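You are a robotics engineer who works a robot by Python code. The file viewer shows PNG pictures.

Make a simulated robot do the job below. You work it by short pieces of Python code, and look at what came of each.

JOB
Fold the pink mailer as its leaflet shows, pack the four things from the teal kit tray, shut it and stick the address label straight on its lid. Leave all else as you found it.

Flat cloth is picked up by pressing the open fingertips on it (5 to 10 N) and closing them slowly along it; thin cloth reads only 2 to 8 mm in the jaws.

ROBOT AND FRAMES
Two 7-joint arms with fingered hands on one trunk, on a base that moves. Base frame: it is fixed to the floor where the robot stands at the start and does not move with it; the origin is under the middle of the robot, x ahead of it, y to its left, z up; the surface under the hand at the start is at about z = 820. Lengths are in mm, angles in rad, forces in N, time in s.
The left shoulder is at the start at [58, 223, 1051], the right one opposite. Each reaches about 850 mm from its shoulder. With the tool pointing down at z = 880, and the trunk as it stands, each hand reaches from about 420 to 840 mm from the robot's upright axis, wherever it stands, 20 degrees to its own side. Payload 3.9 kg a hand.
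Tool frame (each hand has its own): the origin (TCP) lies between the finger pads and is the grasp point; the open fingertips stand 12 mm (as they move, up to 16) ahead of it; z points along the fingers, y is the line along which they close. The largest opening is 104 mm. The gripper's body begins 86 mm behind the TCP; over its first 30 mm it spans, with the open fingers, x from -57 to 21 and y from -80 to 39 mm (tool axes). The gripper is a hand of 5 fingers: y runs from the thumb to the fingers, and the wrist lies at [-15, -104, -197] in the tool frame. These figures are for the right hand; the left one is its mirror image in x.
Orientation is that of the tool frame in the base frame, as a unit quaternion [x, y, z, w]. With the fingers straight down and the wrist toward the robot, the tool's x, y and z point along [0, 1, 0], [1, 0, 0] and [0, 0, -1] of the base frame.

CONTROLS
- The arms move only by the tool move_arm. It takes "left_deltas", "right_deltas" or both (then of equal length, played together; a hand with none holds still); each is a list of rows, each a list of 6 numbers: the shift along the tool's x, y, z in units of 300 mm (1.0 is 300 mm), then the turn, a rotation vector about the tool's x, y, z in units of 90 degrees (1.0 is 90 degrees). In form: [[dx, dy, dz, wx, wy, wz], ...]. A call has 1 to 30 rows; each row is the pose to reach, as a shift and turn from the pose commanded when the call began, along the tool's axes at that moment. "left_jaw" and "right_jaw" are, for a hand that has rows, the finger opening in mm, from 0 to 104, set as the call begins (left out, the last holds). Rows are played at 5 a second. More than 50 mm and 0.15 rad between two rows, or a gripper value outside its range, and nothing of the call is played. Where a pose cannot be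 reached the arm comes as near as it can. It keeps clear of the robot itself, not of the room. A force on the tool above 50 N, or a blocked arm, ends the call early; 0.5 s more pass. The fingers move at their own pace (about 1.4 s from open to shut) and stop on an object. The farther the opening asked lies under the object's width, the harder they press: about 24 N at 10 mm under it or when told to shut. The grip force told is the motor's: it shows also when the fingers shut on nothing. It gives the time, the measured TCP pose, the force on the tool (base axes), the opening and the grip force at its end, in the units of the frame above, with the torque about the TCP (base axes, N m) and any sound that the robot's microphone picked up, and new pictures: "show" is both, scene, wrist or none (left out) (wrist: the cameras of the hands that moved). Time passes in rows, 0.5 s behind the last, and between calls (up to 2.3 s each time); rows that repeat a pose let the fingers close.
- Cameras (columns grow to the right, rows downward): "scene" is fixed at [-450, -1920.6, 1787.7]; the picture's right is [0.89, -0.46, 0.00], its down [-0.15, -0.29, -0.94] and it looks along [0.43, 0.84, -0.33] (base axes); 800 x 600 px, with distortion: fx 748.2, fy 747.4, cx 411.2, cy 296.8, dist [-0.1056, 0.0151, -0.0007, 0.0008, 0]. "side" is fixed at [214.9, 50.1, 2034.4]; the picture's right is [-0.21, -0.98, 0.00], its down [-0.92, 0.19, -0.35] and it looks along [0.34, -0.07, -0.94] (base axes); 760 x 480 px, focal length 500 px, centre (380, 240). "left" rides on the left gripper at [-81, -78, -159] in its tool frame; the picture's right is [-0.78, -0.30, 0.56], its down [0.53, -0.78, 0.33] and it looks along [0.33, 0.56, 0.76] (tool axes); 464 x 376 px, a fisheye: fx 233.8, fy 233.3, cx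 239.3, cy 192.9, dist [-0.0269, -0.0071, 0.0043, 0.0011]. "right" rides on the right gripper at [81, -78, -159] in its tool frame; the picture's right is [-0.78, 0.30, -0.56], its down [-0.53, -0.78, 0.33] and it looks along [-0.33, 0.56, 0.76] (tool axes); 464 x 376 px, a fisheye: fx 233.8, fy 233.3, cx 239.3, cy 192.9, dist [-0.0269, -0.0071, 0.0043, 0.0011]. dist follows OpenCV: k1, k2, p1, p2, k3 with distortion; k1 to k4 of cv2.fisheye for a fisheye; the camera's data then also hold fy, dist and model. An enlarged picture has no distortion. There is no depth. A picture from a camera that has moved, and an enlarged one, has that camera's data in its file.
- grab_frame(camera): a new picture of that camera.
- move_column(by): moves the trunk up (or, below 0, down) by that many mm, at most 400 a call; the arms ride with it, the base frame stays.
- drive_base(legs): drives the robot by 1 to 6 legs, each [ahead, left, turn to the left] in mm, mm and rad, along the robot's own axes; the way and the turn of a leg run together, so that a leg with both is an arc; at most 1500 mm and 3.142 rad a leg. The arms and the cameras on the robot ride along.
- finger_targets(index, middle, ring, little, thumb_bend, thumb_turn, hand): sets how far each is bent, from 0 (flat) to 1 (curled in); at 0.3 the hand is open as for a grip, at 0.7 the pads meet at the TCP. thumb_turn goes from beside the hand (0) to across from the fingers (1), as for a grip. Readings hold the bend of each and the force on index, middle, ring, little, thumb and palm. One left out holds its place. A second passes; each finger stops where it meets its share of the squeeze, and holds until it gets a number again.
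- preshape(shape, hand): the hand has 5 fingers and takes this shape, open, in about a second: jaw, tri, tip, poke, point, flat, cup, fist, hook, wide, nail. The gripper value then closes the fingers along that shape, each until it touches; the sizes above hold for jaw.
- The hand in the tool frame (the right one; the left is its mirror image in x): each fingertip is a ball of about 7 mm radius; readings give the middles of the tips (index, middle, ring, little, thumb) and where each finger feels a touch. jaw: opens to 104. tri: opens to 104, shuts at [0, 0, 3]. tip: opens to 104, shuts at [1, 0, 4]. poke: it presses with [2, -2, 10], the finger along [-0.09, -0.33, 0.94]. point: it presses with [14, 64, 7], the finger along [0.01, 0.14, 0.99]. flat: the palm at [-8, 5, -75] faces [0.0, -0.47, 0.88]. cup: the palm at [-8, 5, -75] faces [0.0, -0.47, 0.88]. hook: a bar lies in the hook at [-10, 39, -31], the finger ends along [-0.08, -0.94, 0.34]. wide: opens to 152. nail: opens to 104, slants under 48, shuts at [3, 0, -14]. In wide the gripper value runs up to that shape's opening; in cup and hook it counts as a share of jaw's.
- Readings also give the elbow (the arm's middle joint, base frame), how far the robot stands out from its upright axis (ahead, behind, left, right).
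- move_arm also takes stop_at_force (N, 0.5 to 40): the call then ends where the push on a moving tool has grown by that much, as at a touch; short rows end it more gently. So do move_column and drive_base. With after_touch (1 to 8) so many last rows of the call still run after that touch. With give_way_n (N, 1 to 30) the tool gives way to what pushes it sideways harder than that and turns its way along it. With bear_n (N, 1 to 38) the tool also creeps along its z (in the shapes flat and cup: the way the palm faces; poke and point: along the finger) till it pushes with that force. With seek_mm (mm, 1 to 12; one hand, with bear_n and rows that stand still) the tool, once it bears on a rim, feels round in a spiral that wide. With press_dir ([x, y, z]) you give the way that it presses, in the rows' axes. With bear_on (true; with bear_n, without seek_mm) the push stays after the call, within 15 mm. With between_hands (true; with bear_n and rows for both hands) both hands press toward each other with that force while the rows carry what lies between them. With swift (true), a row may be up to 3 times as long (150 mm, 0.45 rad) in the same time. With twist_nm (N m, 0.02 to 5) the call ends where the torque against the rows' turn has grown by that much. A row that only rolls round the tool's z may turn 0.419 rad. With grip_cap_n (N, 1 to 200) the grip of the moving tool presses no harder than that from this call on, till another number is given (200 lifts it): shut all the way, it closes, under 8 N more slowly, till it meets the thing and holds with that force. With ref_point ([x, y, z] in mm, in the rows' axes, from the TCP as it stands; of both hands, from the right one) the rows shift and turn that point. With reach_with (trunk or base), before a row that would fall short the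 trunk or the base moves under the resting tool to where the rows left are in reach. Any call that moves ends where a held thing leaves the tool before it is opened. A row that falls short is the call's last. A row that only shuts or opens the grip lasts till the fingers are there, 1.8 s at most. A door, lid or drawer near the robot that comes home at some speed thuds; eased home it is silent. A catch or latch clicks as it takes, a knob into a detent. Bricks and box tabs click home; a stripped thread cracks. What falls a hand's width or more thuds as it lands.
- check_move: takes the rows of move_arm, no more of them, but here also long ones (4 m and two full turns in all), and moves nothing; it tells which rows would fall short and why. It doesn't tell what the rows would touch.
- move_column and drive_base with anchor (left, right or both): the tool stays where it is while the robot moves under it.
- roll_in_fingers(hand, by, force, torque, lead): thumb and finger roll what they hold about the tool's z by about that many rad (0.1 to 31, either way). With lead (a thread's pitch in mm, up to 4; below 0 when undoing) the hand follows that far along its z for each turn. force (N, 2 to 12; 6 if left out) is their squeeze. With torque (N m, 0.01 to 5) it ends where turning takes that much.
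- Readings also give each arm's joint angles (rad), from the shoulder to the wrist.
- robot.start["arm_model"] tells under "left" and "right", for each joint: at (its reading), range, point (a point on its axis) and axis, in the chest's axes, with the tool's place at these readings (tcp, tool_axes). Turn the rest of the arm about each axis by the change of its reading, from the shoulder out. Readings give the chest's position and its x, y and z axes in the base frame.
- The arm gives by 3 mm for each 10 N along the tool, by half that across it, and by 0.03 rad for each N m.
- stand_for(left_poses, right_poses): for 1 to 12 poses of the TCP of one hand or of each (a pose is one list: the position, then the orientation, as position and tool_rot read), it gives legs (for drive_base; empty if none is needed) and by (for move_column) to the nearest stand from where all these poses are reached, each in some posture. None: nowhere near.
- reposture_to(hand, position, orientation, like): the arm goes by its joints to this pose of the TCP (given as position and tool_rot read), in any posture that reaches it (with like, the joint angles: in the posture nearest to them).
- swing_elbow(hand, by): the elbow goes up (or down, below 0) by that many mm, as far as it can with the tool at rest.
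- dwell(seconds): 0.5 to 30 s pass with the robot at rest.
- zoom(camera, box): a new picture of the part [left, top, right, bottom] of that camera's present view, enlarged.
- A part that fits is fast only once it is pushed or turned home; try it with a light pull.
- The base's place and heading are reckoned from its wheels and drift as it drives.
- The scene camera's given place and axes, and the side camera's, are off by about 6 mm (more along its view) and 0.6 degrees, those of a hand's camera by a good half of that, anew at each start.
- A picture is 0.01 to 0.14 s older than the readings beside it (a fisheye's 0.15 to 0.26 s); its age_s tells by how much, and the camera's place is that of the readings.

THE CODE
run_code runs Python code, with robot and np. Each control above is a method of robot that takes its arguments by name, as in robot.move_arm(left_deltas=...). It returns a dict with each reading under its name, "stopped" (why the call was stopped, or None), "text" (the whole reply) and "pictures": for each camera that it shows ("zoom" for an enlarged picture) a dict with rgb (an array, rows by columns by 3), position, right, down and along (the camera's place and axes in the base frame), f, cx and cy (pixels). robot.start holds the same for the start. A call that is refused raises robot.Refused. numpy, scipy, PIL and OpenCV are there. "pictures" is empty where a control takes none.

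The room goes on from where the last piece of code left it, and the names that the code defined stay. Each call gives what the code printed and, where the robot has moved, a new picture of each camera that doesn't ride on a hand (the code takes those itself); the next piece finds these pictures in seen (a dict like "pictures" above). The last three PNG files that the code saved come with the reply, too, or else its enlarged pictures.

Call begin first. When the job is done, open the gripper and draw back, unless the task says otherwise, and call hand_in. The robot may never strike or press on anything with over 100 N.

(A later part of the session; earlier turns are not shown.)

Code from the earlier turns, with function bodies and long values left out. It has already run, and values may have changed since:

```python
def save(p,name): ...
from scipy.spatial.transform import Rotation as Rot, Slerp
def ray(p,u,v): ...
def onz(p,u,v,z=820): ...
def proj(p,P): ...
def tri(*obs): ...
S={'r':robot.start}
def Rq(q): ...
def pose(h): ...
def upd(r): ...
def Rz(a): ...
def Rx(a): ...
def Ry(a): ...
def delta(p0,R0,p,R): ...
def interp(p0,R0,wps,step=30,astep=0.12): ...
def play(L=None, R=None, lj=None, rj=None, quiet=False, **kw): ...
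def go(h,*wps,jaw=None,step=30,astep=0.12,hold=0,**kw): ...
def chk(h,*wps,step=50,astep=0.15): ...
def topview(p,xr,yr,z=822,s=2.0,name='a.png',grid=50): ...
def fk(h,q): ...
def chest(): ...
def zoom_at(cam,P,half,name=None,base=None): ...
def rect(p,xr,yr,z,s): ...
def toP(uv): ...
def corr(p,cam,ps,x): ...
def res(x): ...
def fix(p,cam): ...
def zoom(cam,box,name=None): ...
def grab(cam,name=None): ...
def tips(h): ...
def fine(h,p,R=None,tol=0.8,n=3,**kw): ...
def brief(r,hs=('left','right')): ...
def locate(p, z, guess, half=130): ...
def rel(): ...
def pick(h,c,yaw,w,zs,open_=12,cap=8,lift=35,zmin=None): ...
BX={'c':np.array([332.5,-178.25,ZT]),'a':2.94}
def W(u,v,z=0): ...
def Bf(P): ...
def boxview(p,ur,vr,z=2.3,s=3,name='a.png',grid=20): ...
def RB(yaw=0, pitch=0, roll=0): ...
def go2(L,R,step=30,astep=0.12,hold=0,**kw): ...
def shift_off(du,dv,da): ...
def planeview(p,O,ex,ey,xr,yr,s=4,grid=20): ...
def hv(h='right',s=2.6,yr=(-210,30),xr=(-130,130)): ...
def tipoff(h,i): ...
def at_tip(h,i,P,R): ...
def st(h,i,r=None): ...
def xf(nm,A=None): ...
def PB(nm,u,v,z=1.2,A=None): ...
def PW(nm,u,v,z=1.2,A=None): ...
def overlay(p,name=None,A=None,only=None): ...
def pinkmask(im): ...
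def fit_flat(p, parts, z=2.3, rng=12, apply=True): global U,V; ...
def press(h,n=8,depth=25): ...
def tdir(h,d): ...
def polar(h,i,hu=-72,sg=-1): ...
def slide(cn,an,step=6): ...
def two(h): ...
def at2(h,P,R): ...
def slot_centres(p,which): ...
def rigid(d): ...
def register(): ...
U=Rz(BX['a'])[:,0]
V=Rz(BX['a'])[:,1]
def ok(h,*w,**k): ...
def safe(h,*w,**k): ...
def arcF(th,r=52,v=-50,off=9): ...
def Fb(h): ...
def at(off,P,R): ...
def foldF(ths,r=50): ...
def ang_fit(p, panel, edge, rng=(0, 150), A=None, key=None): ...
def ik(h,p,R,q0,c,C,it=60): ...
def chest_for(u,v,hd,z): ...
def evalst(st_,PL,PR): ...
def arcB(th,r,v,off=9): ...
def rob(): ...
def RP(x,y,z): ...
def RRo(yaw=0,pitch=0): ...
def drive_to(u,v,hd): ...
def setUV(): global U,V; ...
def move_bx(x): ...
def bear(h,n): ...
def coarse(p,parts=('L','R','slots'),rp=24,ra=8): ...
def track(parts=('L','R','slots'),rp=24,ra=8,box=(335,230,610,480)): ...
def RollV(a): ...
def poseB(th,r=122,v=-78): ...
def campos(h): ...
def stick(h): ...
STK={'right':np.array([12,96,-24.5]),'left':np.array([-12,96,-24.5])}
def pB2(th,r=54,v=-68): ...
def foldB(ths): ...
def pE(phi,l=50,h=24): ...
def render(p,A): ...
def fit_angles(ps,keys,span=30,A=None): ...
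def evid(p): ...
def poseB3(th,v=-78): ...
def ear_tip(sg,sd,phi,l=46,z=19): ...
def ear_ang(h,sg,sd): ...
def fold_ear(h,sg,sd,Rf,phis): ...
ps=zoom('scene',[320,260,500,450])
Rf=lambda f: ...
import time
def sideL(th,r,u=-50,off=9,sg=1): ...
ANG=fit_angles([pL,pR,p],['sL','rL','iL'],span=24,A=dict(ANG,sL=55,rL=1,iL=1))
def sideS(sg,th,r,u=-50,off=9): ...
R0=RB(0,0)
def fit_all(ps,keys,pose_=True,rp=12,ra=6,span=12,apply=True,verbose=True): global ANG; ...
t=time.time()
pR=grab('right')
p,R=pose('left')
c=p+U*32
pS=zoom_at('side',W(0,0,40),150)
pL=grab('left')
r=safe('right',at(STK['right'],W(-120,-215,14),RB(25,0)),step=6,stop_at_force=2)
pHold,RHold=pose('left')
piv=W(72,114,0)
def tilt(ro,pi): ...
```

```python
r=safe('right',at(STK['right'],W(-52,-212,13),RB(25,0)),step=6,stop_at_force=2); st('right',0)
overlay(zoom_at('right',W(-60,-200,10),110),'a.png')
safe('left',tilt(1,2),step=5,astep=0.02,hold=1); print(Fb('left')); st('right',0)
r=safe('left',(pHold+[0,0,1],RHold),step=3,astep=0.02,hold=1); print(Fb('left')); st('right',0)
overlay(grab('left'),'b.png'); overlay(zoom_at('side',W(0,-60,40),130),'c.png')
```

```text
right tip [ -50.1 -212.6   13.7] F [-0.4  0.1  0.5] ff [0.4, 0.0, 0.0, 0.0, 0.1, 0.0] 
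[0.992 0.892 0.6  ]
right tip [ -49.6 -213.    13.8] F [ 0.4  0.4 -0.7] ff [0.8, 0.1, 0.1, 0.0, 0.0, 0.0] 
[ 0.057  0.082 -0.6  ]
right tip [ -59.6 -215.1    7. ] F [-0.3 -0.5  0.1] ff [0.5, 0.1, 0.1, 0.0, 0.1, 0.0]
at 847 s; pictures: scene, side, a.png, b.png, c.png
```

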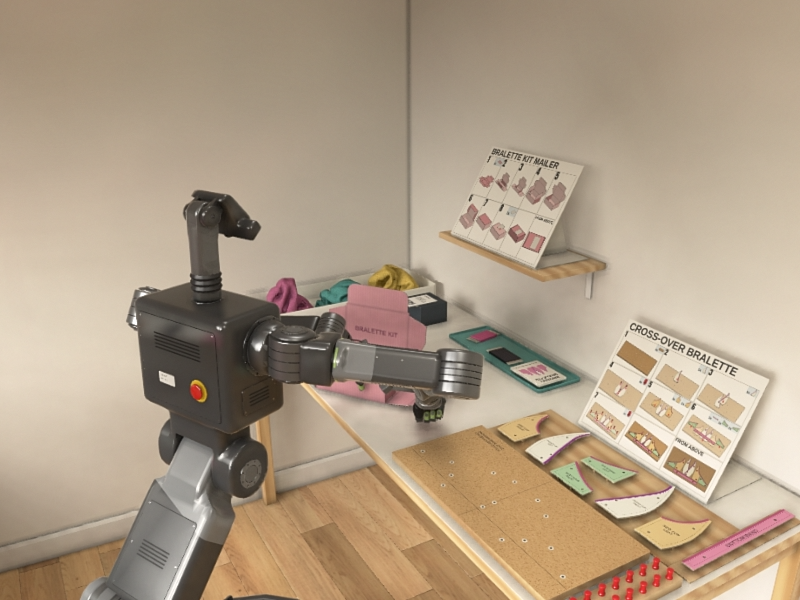

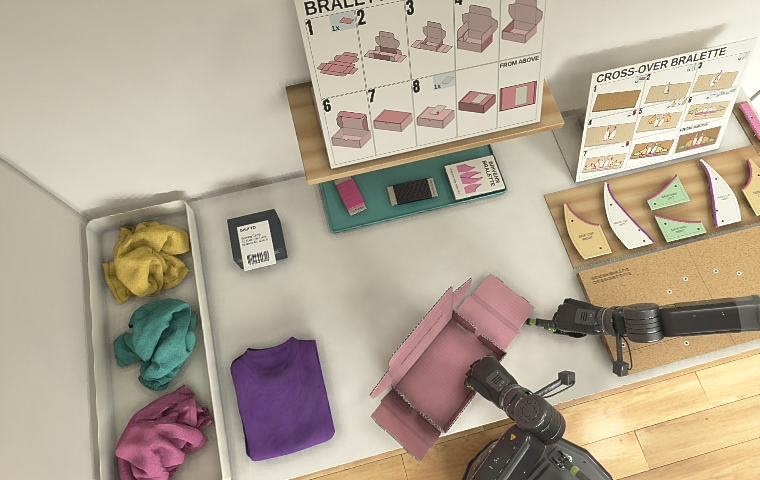

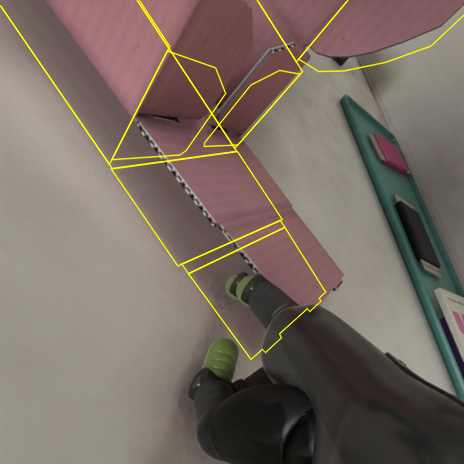

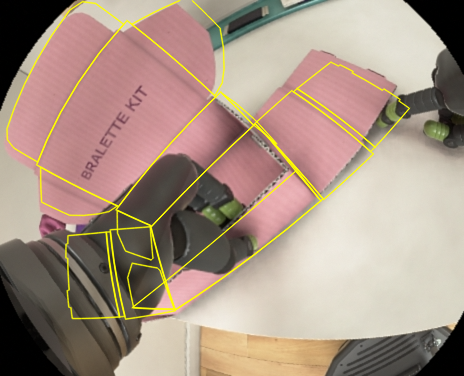

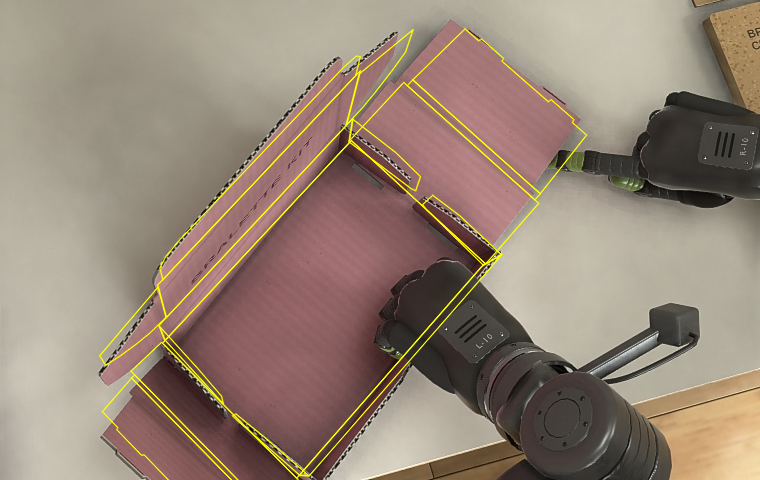

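```python
safe('left',tilt(4,5),step=5,astep=0.02,hold=1)
r=safe('right',at(STK['right'],W(-30,-212,14),RB(30,0)),step=5,stop_at_force=2); st('right',0)
r=safe('right',at(STK['right'],W(-28,-210,24),RB(30,8)),step=5,stop_at_force=2); st('right',0)
r=safe('left',(pHold+[0,0,1],RHold),step=4,astep=0.02,hold=1); print(Fb('left')); st('right',0)
bear('left',9); st('right',0)
pS=zoom_at('side',W(0,-30,40),150); pL=grab('left'); pR=grab('right'); ANG['sR']=15; fit_all([pS,pL,pR],['F','sR','iR'])
overlay(pR,'a.png'); overlay(pL,'b.png'); overlay(pS,'c.png'); st('right',0)
```

```text
right tip [ -28.6 -210.4   13.4] F [-1.  -0.3 -0.9] ff [0.8, 0.1, 0.0, 0.0, 0.0, 0.0] 
right tip [ -28.2 -209.7   22.4] F [-0.9  0.5 -0.1] ff [0.3, 0.0, 0.0, 0.0, 0.1, 0.0] 
[-0.195  1.114  0.4  ]
right tip [ -24.9 -207.8   30.1] F [ 0.5 -0.3 -1.1] ff [1.0, 0.0, 0.0, 0.0, 0.0, 0.0] 
left p [ 265.1 -205.9  860.8] q [ 0.529  0.849 -0.001  0.002] F [0.2 1.1 7.3] w 0.2 g 13.9 ff [12.6, 2.6, 0.8, 0.0, 14.3, 0.0]
tips [[-65.5, -55.0, 36.7], [-65.9, -38.7, 36.0], [-78.2, -47.3, 37.6]]
right tip [ -33.4 -202.8   26.4] F [-0.5 -0.7 -0.8] ff [1.4, 0.0, 0.0, 0.1, 0.0, 0.1] 
shift [-5.9  9.7  9. ] {'F': 89.2, 'sR': 21.9, 'iR': 7.1} -> [ 284.6 -121.9  820.5] 44.07
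right tip [ -60.4 -205.6   26.4] F [-0.6 -0.6 -0.8] ff [1.4, 0.0, 0.0, 0.1, 0.0, 0.1]
at 856 s; pictures: scene, side, a.png, b.png, c.png
```

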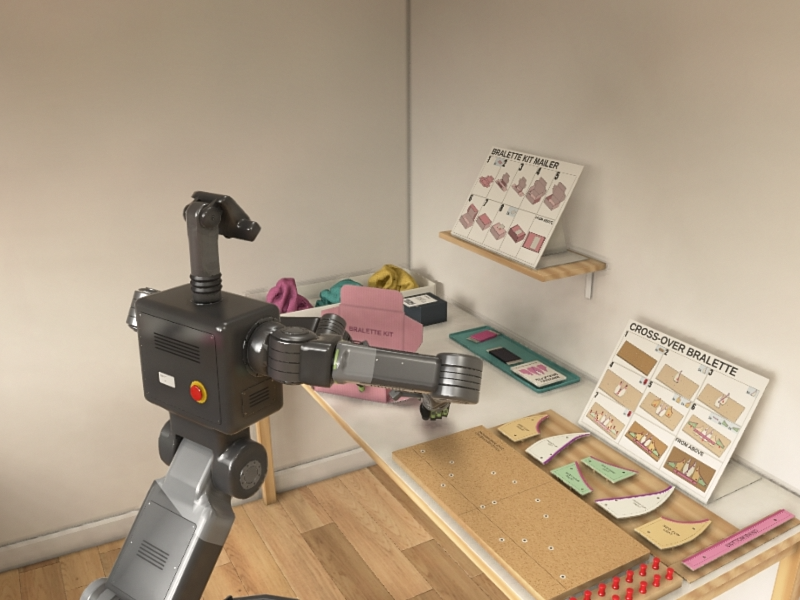

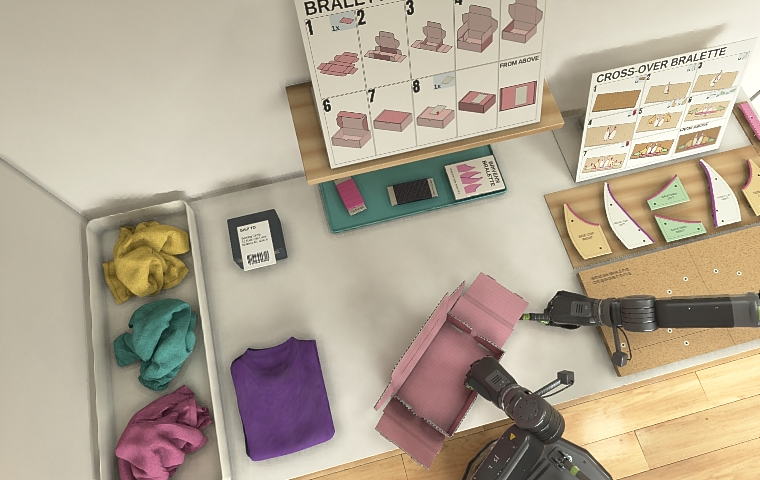

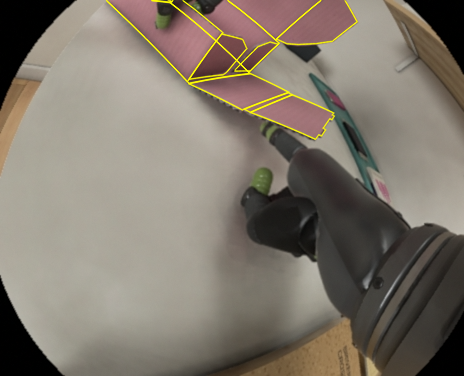

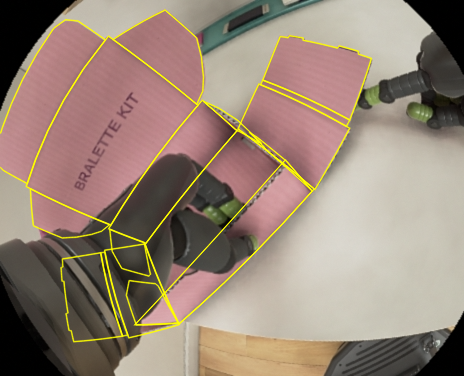

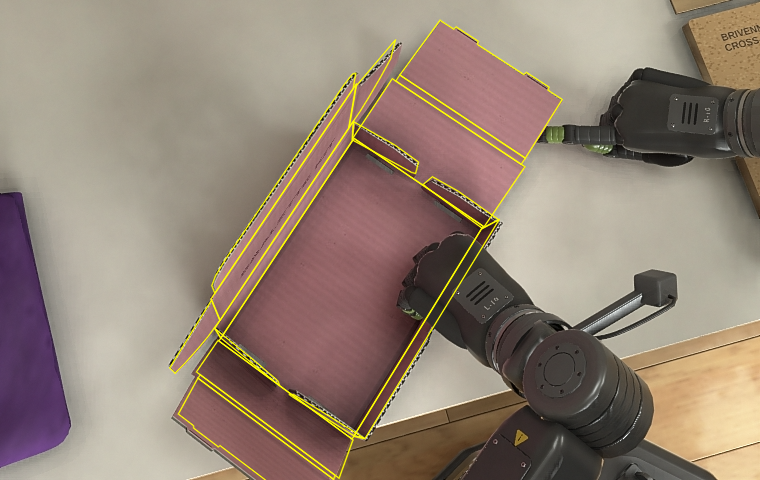

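```python
bear('left',13)
def tipS(h): p,R=pose(h); return Bf(p+R@STK[h])
print(tipS('right'))
for th,rr,u,y,pi in ((24,98,-48,28,8),(32,92,-40,38,6),(42,82,-30,48,3)):
    r=safe('right',at(STK['right'],sideS(-1,th,rr,u),RB(y,pi)),step=6); st('right',0)
pS=zoom_at('side',W(0,-30,40),150); pL=grab('left'); pR=grab('right'); ANG['sR']=42; fit_all([pS,pL,pR],['F','sR','iR'])
overlay(pR,'a.png'); overlay(pL,'b.png'); overlay(pS,'c.png'); print(tipS('right'))
```

```text
left p [ 265.4 -205.8  860.5] q [ 0.529  0.849 -0.001  0.003] F [-1.   1.6 12.3] w 0.2 g 14.1 ff [12.8, 2.6, 0.8, 0.0, 14.9, 0.1]
tips [[-68.4, -53.0, 35.8], [-66.6, -38.5, 35.6], [-80.1, -45.1, 37.3]]
[ -57.932 -213.338   23.014]
right tip [ -50.7 -210.7   27.1] F [-0.3 -0.4 -0.2] ff [0.8, 0.0, 0.1, 0.1, 0.1, 0.1] 
right tip [ -32.4 -202.1   47. ] F [-0.7 -0.4 -0.2] ff [0.8, 0.0, 0.0, 0.0, 0.0, 0.1] 
right tip [ -26.3 -180.3   54.6] F [ 0.3 -1.6 -1.4] ff [1.9, 0.0, 0.0, 0.0, 0.0, 0.1] 
shift [ 0.5  3.1 -0.3] {'F': 89.1, 'sR': 46.7, 'iR': 5.9} -> [ 282.8 -119.4  820.5] 43.78
[ -30.885 -184.888   49.707]
at 863 s; pictures: scene, side, a.png, b.png, c.png
```

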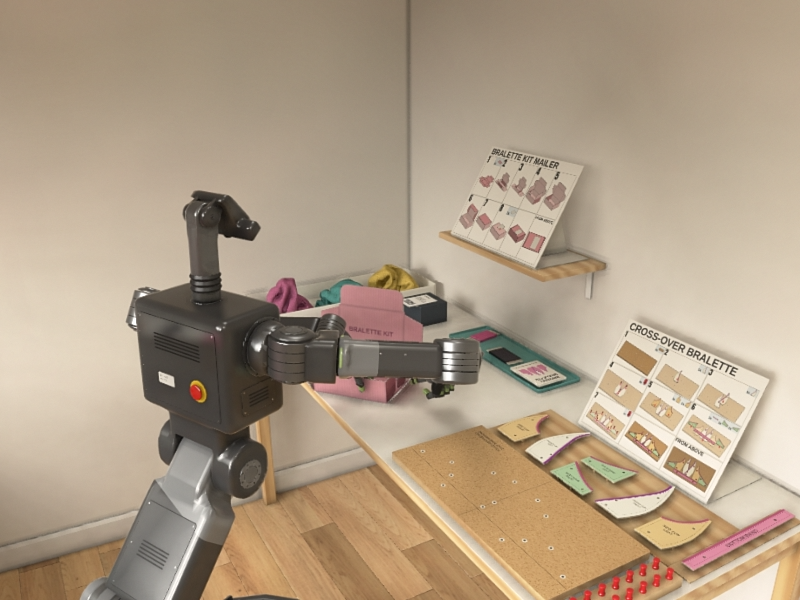

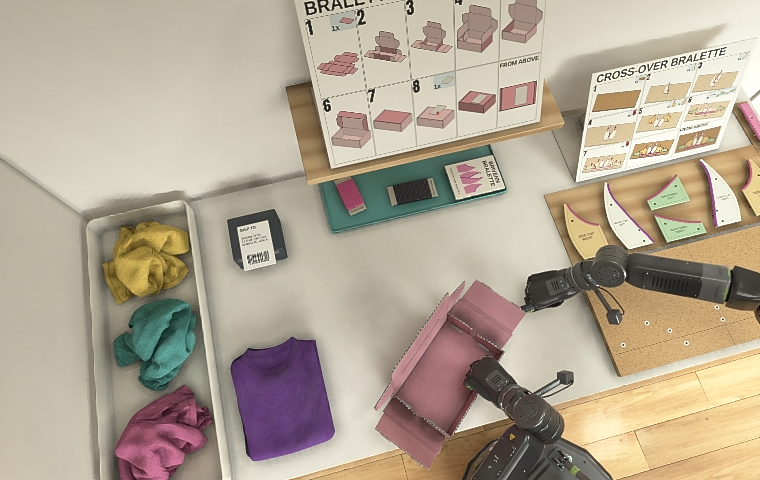

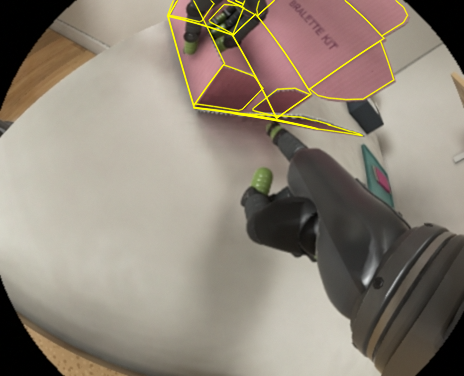

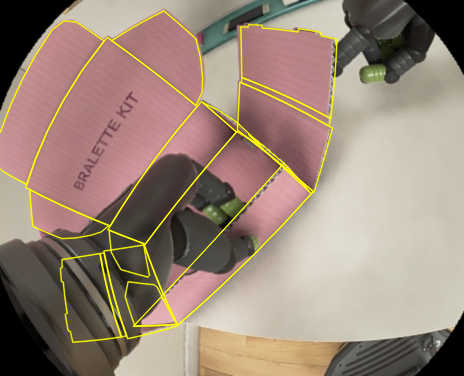

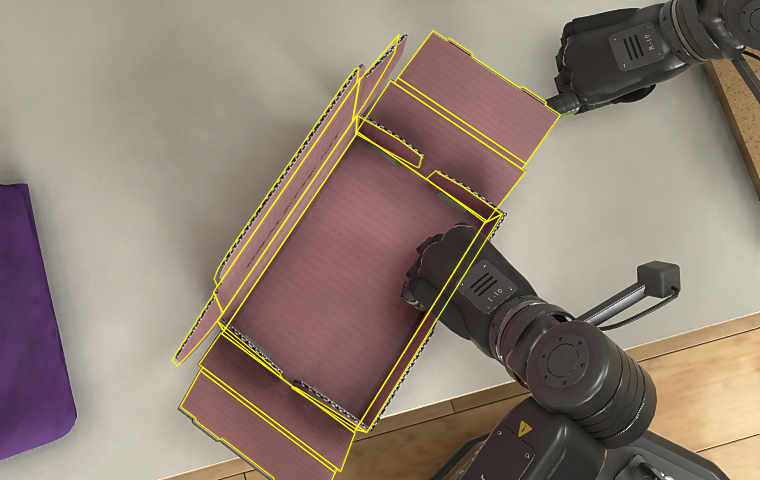

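```python
for th,rr,u,y,pi in ((56,68,-30,54,0),(70,55,-30,58,0),(80,52,-30,60,0),(87,50,-30,60,0),(90,50,-30,60,0),(93,50,-30,60,0),(96,50,-30,60,0)):
    r=safe('right',at(STK['right'],sideS(-1,th,rr,u),RB(y,pi)),step=6,hold=1); st('right',0)
    if S['r']['right_finger forces'][0]>3.6: break
pS=zoom_at('side',W(0,-30,40),150); pL=grab('left'); pR=grab('right'); ANG['sR']=90; ANG['iR']=1; fit_all([pS,pL,pR],['F','sR','iR'])
overlay(pR,'a.png'); overlay(pL,'b.png'); overlay(pS,'c.png'); print(tipS('right'))
```

```text
right tip [ -28.7 -154.2   57.5] F [-0.2 -1.6 -0.4] ff [1.4, 0.0, 0.0, 0.0, 0.1, 0.0] 
right tip [ -27.8 -140.1   49.4] F [ 0.1 -1.8 -0.1] ff [1.7, 0.0, 0.1, 0.1, 0.1, 0.0] 
right tip [ -34.4 -133.3   47.3] F [-0.1 -1.1 -0.2] ff [1.5, 0.0, 0.1, 0.1, 0.1, 0.0] 
right tip [ -22.  -128.5   57.7] F [ 2.9 -8.9  0.9] ff [9.2, 0.0, 0.0, 0.1, 0.1, 0.0] 
shift [-1.1 -3.6 -0.8] {'F': 90.6, 'sR': 94.9, 'iR': -4.3} -> [ 284.5 -122.8  820.5] 42.98
[ -23.395 -128.217   52.252]
at 870 s; pictures: scene, side, a.png, b.png, c.png
```

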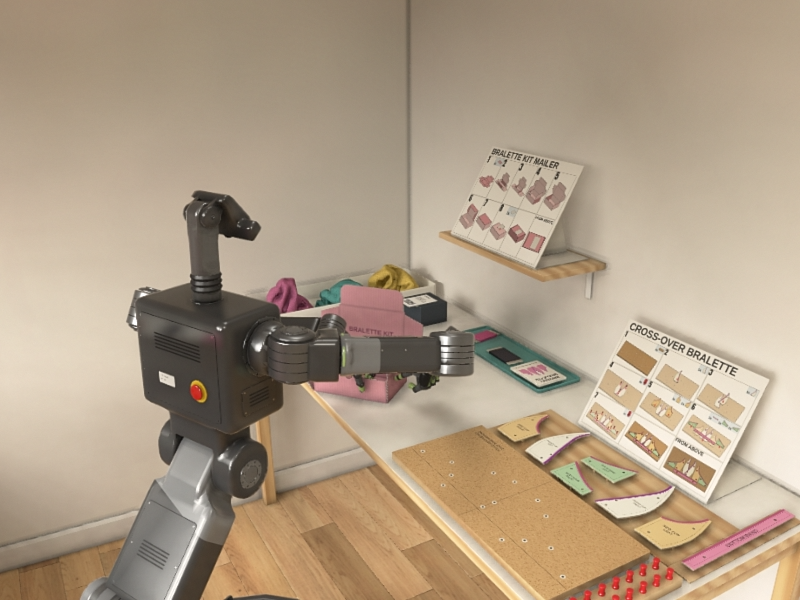

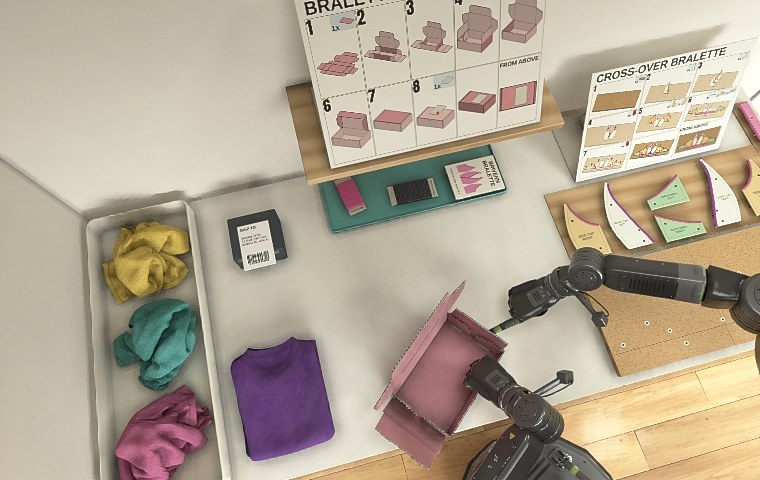

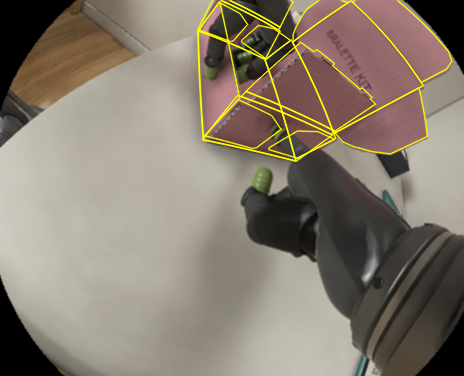

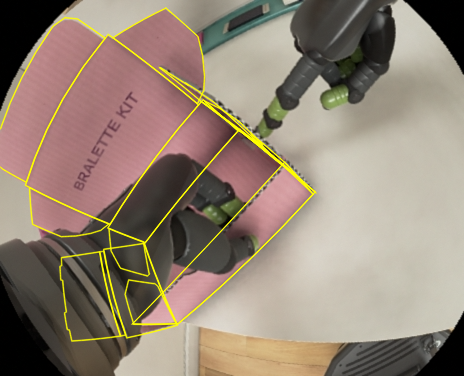

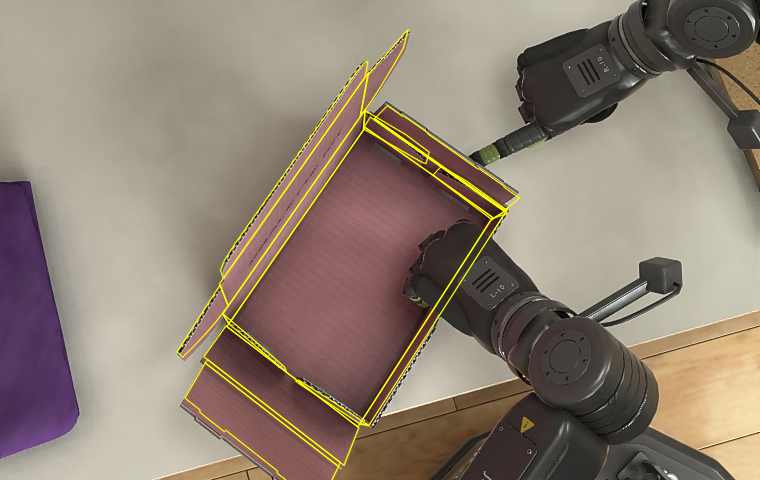

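```python
safe('right',at(STK['right'],sideS(-1,70,50,-30),RB(60,0)),at(STK['right'],sideS(-1,45,55,-30),RB(56,0)),at(STK['right'],W(-110,-235,45),RB(35,0)),at(STK['right'],W(-220,-250,110),RB(10,0)),step=12)
pS=zoom_at('side',W(0,-30,40),150); pL=grab('left'); ANG['sR']=58; ANG['iR']=1; fit_all([pS,pL],['F','sR','iR','sL','B'])
p,R=pose('left'); print(p,Bf(p))
safe('left',p+[0,0,3],step=2)
p,R=pose('left'); safe('left',(p+[0,4,0],Rz(-20)@R),astep=0.03,hold=2)
BX['c']=p+[0,4,0]+Rz(-20)@(BX['c']-p); BX['a']-=20; setUV()
pS=zoom_at('side',W(0,-30,40),150); pL=grab('left'); fit_all([pS,pL],['F'],ra=10)
overlay(pL,'b.png'); overlay(pS,'c.png'); print(Bf(pose('right')[0]))
```

```text
shift [0.6 3.3 0.6] {'F': 87.5, 'sR': 59.7, 'iR': -1.8, 'sL': 59.0, 'B': 83.4} -> [ 282.7 -120.   820.5] 43.58
[ 265.2 -205.5  857.6] [-71.632 -49.91   37.1  ]
shift [-17.6  16.9  16.5] {'F': 89.7} -> [ 288.  -118.8  820.5] 40.08
[-304.209 -296.935   85.4  ]
at 880 s; pictures: scene, side, b.png, c.png
```

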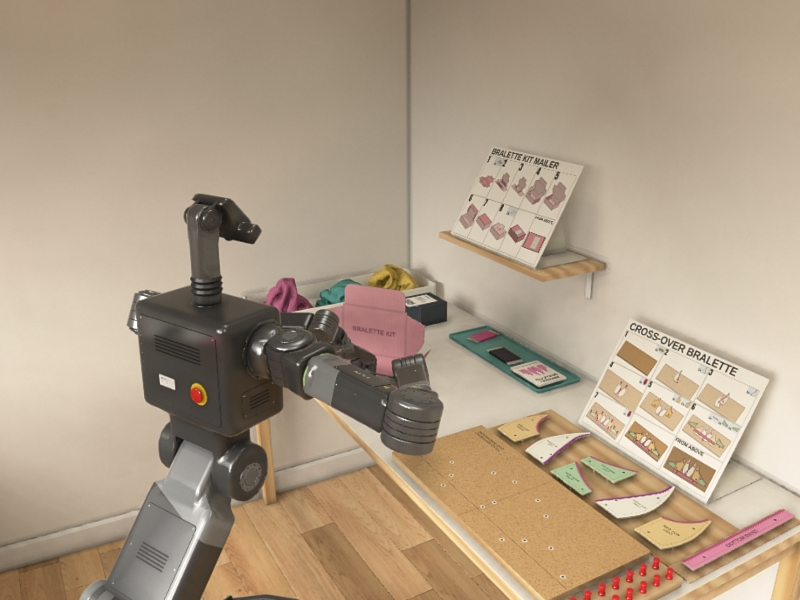

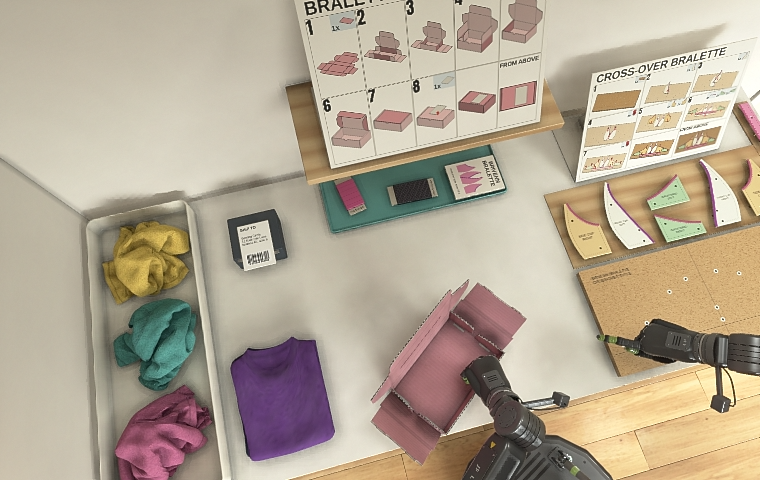

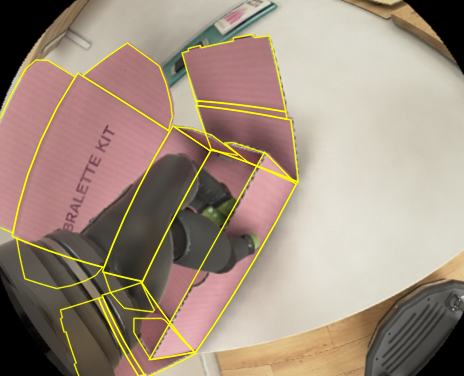

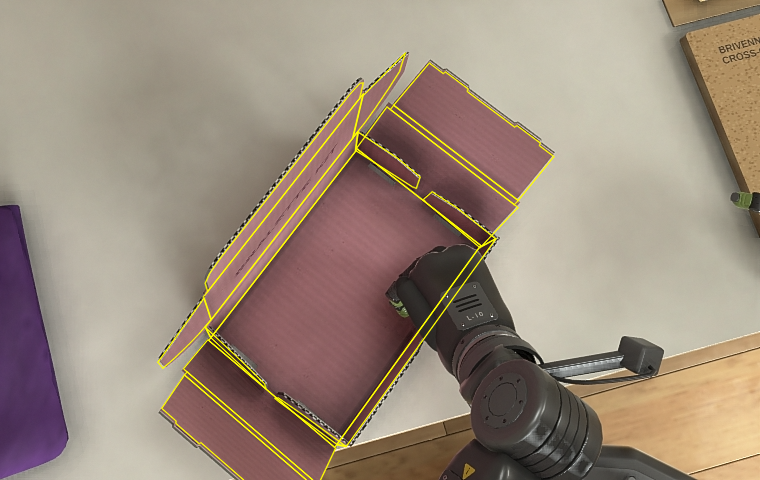

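```python
p,R=pose('left'); safe('left',(p-[0,0,2],RB(-8,0)),astep=0.06)
p,R=pose('left'); go('left',p,jaw=36,hold=4,grip_cap_n=200,quiet=True)
safe('left',p+[0,0,30],p+[0,0,70],step=12)
safe('left',(W(-130,20,130),RB(-15,0)),(W(-170,330,140),RB(-35,0)))
pS=zoom_at('side',W(0,0,40),150); fit_all([pS,grab('left')],['F'])
safe('right',at(STK['right'],W(-150,-60,70),RB(0,0)),at(STK['right'],W(-110,92,40),RB(0,0)),at(STK['right'],W(-95,92,20),RB(0,0)))
def pushF(h,v,d,yaw=0,z=20,dv=0):
    safe(h,at(STK[h],W(-84,v,z),RB(yaw,0)),at(STK[h],W(-81+d,v+dv,z),RB(yaw,0)),step=6)
def refit(keys=(),cams=('side',),**k):
    ps=[zoom_at('side',W(0,0,40),150) if c=='side' else grab(c) for c in cams]; fit_all(ps,list(keys),**k); return ps
pushF('right',92,35); move_bx([14,0,-9]); ps=refit(cams=('side','right'),ra=8); overlay(ps[0],'a.png'); print(tipS('right'))
```

```text
shift [ 2.7 -9.  -5.2] {'F': 84.2} -> [ 295.9 -124.   820.5] 34.86
Traceback (most recent call last):
  File "code111", line 7, in <module>
    safe('right',at(STK['right'],W(-150,-60,70),RB(0,0)),at(STK['right'],W(-110,92,40),RB(0,0)),at(STK['right'],W(-95,92,20),RB(0,0)))
    ~~~~^^^^^^^^^^^^^^^^^^^^^^^^^^^^^^^^^^^^^^^^^^^^^^^^^^^^^^^^^^^^^^^^^^^^^^^^^^^^^^^^^^^^^^^^^^^^^^^^^^^^^^^^^^^^^^^^^^^^^^^^^^^^^^
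  File "code52", line 9, in safe
    ok(h,*w); k.setdefault('quiet',True); r=go(h,*w,**k)
    ~~^^^^^^
  File "code52", line 7, in ok
    if not t.startswith('every'): raise RuntimeError(t)
                                  ^^^^^^^^^^^^^^^^^^^^^
RuntimeError: right hand would fall short: row 1, 2, 3, 4, 5, 6, 7, 8, 9, 10 (row 1: joint 4 at its end (1 is at the shoulder); short by 19.0 mm and 0.035 rad; another posture of the arm reaches the last pose; with reach_with the robot looks for a place from which the rows are in reach)
at 891 s; pictures: scene, side, 1091_zoom.png
```

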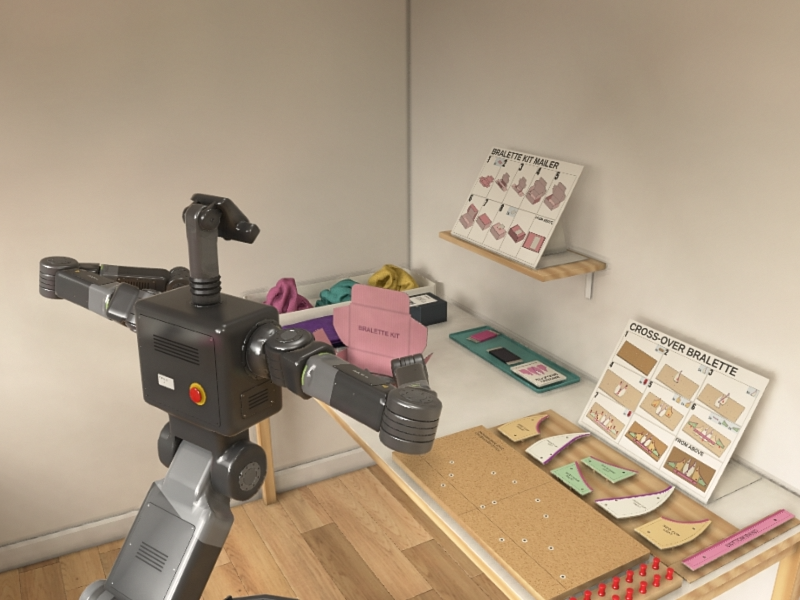

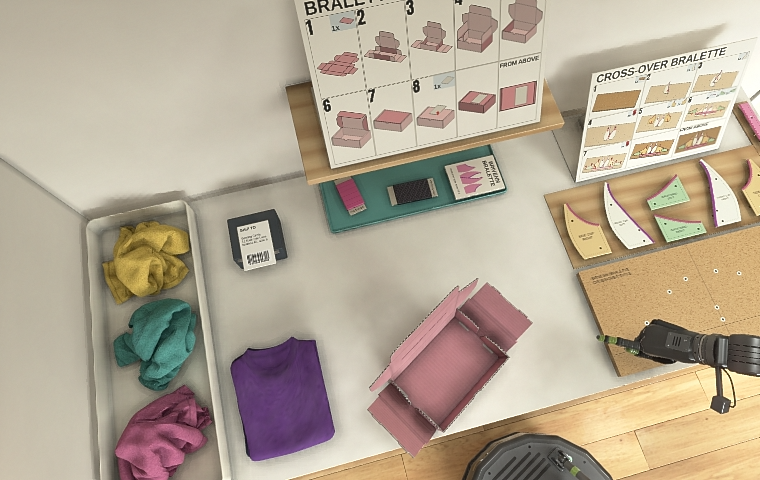

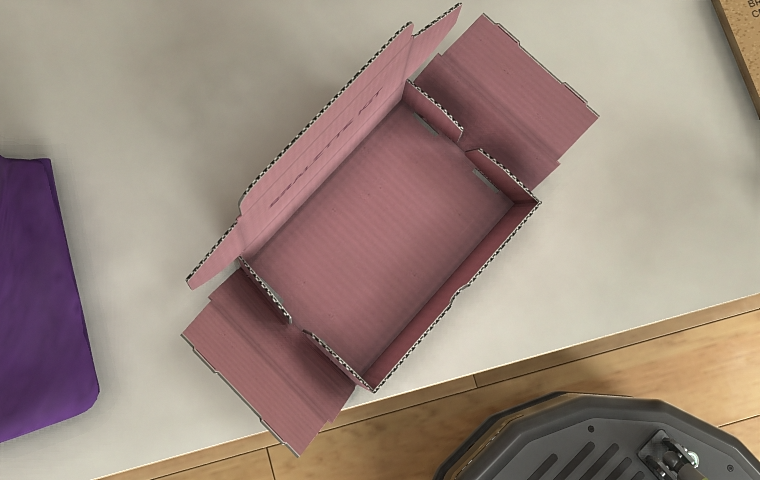

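```python
def jawpose(sg,F,pitch,sep,u0=-8):
    # fingers' tip centre at F=(s,z); thumb sep away, outside
    t=np.radians(pitch); y=np.array([-np.cos(t),np.sin(t)]); z=np.array([-np.sin(t),-np.cos(t)])
    c=np.array(F,float)-y*sep/2-z*3
    return (W(u0,sg*c[0],c[1]),RB(-90*sg,pitch))
def rollposes(sg): return [jawpose(sg,(200,85),42,68),jawpose(sg,(123,108),42,68),jawpose(sg,(72,82),41,68),jawpose(sg,(74,49),13,50),jawpose(sg,(98,28),0,25),jawpose(sg,(90,120),0,40)]
Q0={h:np.array(S['r'][h+'_joint angles']) for h in ('left','right')}; print(Q0)
Q0['left']=Q0['right']=np.array([1.3,0.9,-1.2,1.8,1.1,-1.3,0.5])
for s_ in [(-480,0,0,1175),(-420,0,0,1175),(-520,0,0,1175),(-480,-100,10,1175),(-450,-200,20,1175),(-420,-250,30,1175),(-420,0,0,1100),(-450,-200,20,1100)]:
    print(s_,'holdL',evalst(s_,[(W(-72,40,110),RB(0,0)),(W(-72,40,40),RB(0,0))],[]),'rollR',evalst(s_,[],rollposes(-1)),'rollL',evalst(s_,rollposes(1),[]))
```

```text
{'left': array([ 0.901,  1.775, -0.984,  2.423,  1.356, -0.775,  0.358]), 'right': array([ 1.751,  1.815, -1.983,  2.45 ,  1.131, -0.801,  0.319])}
(-480, 0, 0, 1175) holdL [0.35, 0.42] rollR [0.47, 0.64, 0.72, 0.76, 0.7, 0.57] rollL [0.47, 0.64, 0.72, 0.76, 0.7, 0.57]
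(-420, 0, 0, 1175) holdL [0.17, 0.24] rollR [0.55, 0.71, 0.79, 0.74, 0.7, 0.57] rollL [0.55, 0.71, 0.79, 0.74, 0.7, 0.57]
(-520, 0, 0, 1175) holdL [0.38, 0.5] rollR [0.4, 0.58, 0.67, 0.74, 0.7, 0.58] rollL [0.4, 0.58, 0.67, 0.74, 0.7, 0.58]
(-480, -100, 10, 1175) holdL [0.35, 0.42] rollR [0.69, 0.82, 0.93, 0.86, 0.77, 0.63] rollL [0.06, 0.32, 0.43, 0.57, 0.58, 0.47]
(-450, -200, 20, 1175) holdL [0.37, 0.43] rollR [0.7, 0.66, 0.74, 0.69, 0.73, 0.65] rollL [-55, -12, 0.12, 0.39, 0.46, 0.39]
(-420, -250, 30, 1175) holdL [0.44, 0.5] rollR [0.48, 0.46, 0.56, 0.53, 0.58, 0.5] rollL [-100, -52, -36, -349, -381, -316]
(-420, 0, 0, 1100) holdL [0.1, 0.1] rollR [0.58, 0.7, 0.67, 0.56, 0.55, 0.49] rollL [0.58, 0.7, 0.67, 0.56, 0.55, 0.49]
(-450, -200, 20, 1100) holdL [0.27, 0.27] rollR [0.48, 0.45, 0.51, 0.51, 0.56, 0.56] rollL [-37, 0.11, 0.26, 0.39, 0.42, 0.36]
at 891 s; pictures: none, as the robot has not moved
```

```python
r=drive_to(-495,0,0)
upd(robot.preshape(shape='jaw',hand='right'))
safe('right',(W(-120,-270,130),RB(40,10)),jaw=53)
safe('left',(W(-130,150,140),RB(-10,0)),jaw=44)
pL=grab('left'); pR=grab('right'); pS=zoom_at('side',W(0,0,40),150)
x,_=fit_all([pS],['F','B','sL','sR'],rp=5,ra=2)
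x,_=fit_all([pL,pR],[],rp=6,ra=3,apply=False)
overlay(pL,'a.png'); overlay(pR,'b.png'); overlay(pS,'c.png')
```

```text
robot [-106.8, -408.1, 0.61] [-492.789   -2.999    0.   ] None
shift [-0.1  0.9  0.1] {'F': 84.2, 'B': 83.4, 'sL': 57.4, 'sR': 59.2} -> [ 295.3 -123.3  820.5] 34.98
shift [ 0.  -0.9 -1. ] {} -> [ 295.8 -124.   820.5] 34.0
at 897 s; pictures: scene, side, a.png, b.png, c.png
```

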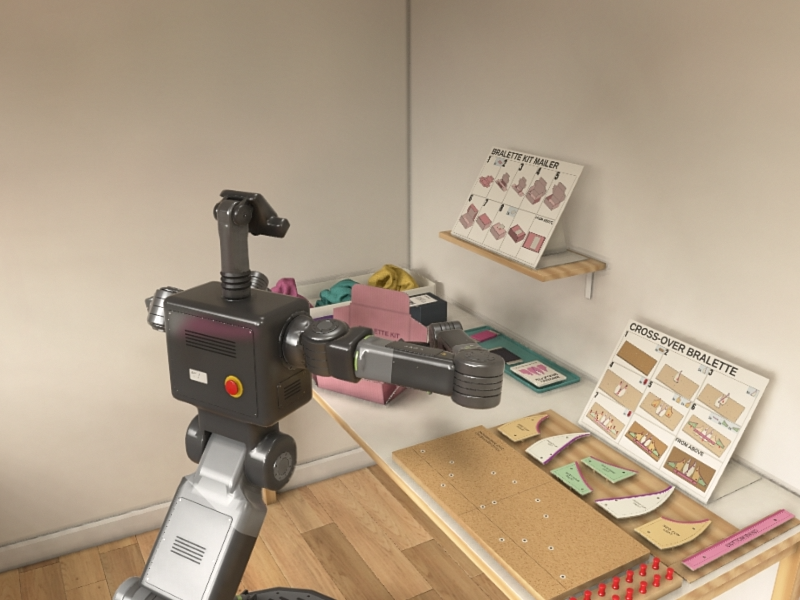

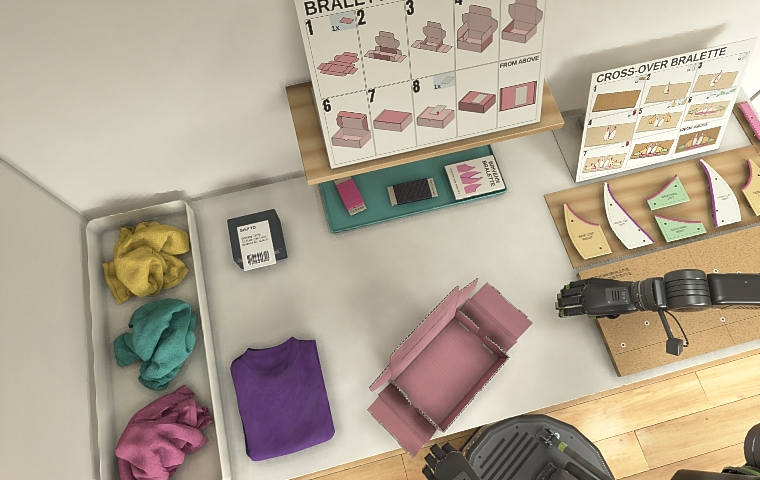

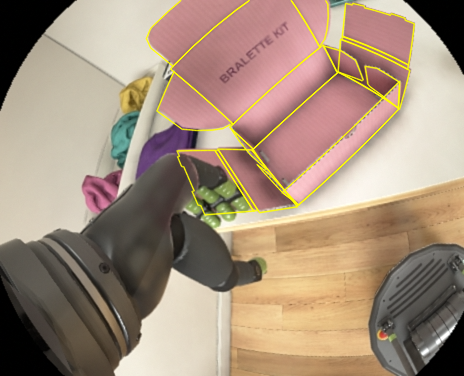

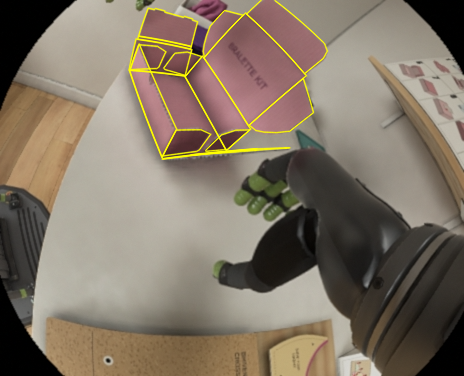

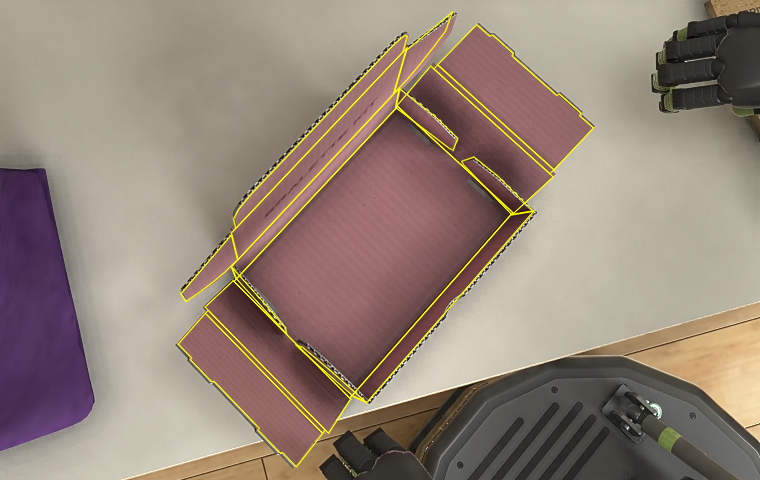

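```python
R0=RB(0,0)
safe('left',(W(-76,60,130),R0),(W(-76,22,100),R0),(W(-76,22,30),R0),step=15)
press('left',18)
safe('right',jawpose(-1,(235,110),44,68),jawpose(-1,(205,80),44,68))
print(np.round(Bf(tips('right')),1))
overlay(grab('left'),'a.png'); overlay(grab('right'),'b.png'); overlay(zoom_at('side',W(0,-90,50),110),'c.png')
```

```text
left p [ 221.4 -148.4  834.7] q [0.46  0.888 0.011 0.008] F [-1.9  1.6 15.7] w 43.4 g 0.1 ff [9.1, 9.9, 0.0, 0.1, 0.1, 0.0]
tips [[-46.2, 14.3, 11.4], [-45.5, 32.9, 11.2], [-46.5, 49.0, 14.2], [-44.7, 64.3, 26.0], [-105.4, 21.9, 10.2]]
[[ -12.1 -204.2   76.6]
 [   5.  -203.5   77.4]
 [  21.  -205.7   79.5]
 [  37.1 -212.6   90.1]
 [  -5.8 -252.6   29.8]]
at 908 s; pictures: scene, side, a.png, b.png, c.png
```

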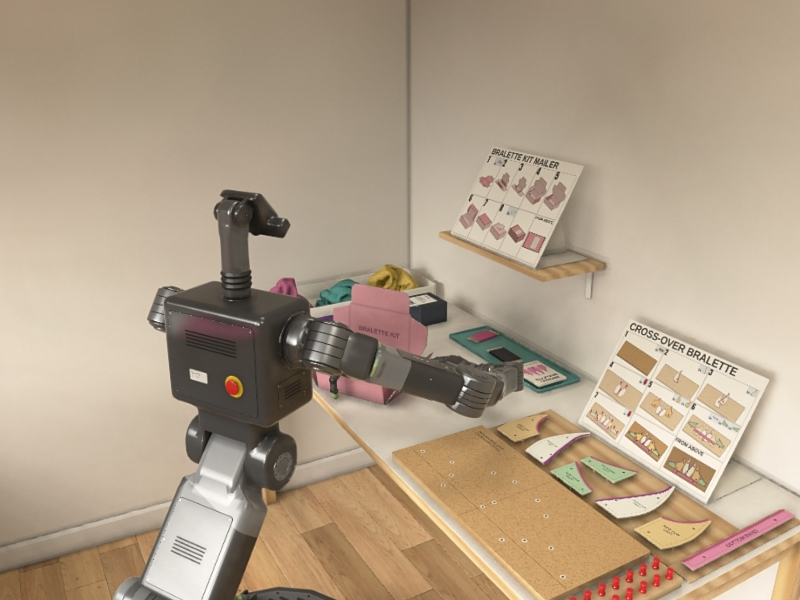

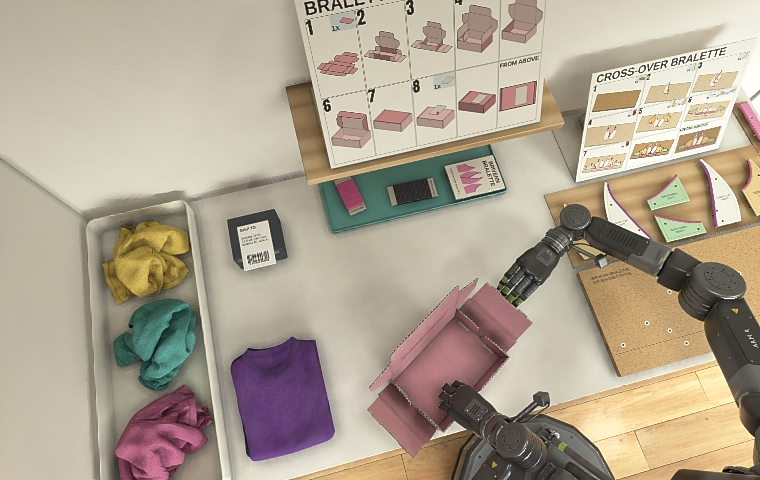

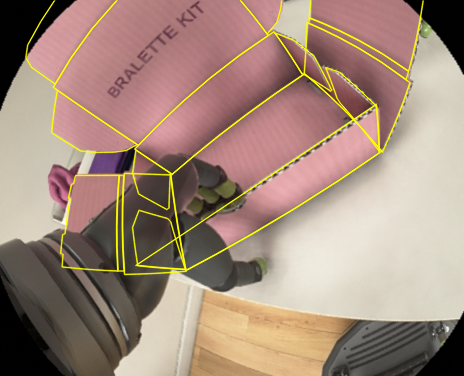

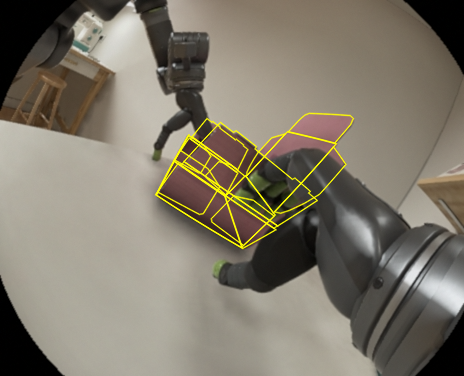

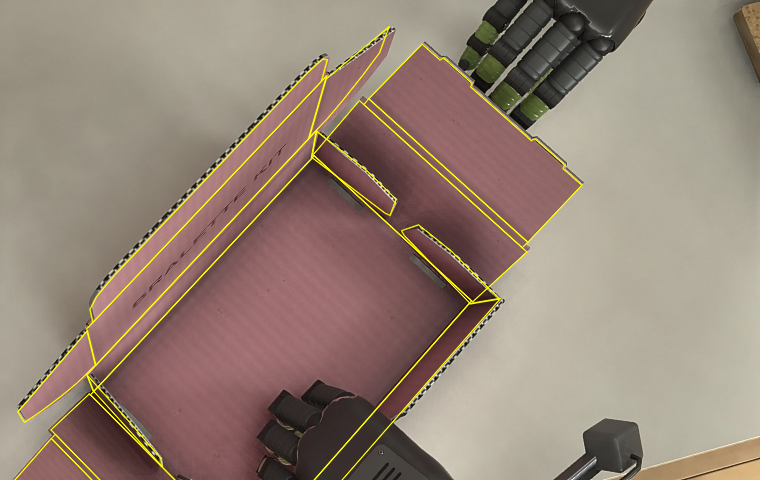

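```python
def stt(h):
    r=S['r']; T=Bf(tips(h)); print('F',np.round(T[1],1),'T',np.round(T[4],1),'w',r[h+'_width'],'force',np.round(Fb(h),1),'ff',r[h+'_finger forces'],r['stopped'] or '',[l for l in r['text'].split('\n') if not (l.startswith('left') or l.startswith('right') or l.split(':')[0] in ('clock','trunk travel left (down, up)','robot x, y, heading','stands out','chest position','chest axes'))] or '')
for F in ((172,88),(145,98),(123,106),(110,108),(99,107)):
    safe('right',jawpose(-1,F,44,68),step=6); stt('right')
pL=grab('left'); pS=zoom_at('side',W(0,-90,50),90); ANG.update(sR=90,rR=15,iR=15); fit_all([pL,pS,grab('right')],['sR','rR','iR'],pose_=False)
overlay(zoom_at('left',W(-20,-100,70),90),'a.png'); overlay(grab('right'),'b.png'); overlay(pS,'c.png')
```

```text
F [   2.  -171.5   86.8] T [  -9.2 -219.7   40.6] w 52.9 force [ 0.   0.2 -1.1] ff [0.0, 0.3, 0.0, 0.0, 0.0, 0.1]  
F [   3.6 -145.9   99. ] T [  -7.6 -195.6   51. ] w 53.1 force [ 0.4 -0.4 -0.5] ff [0.0, 0.5, 0.0, 0.0, 0.0, 0.1]  
F [   4.1 -124.   104.4] T [  -8.1 -172.6   58.3] w 52.9 force [ 0.4 -1.1 -0.3] ff [0.0, 0.7, 0.0, 0.0, 0.0, 0.0]  
F [   2.8 -111.4  105. ] T [  -8.2 -159.9   59. ] w 52.3 force [-0.9 -2.9  0. ] ff [2.6, 0.1, 0.0, 0.0, 0.1, 0.0]  
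F [  3.8 -96.5 108.2] T [  -7.  -145.8   60.7] w 54.7 force [ 0.1 -1.9  0.7] ff [2.3, 0.0, 0.0, 0.0, 0.0, 0.0]  
shift [0. 0. 0.] {'sR': 91.7, 'rR': 10.0, 'iR': 29.6} -> [ 295.3 -123.3  820.5] 34.98
at 916 s; pictures: scene, side, a.png, b.png, c.png
```

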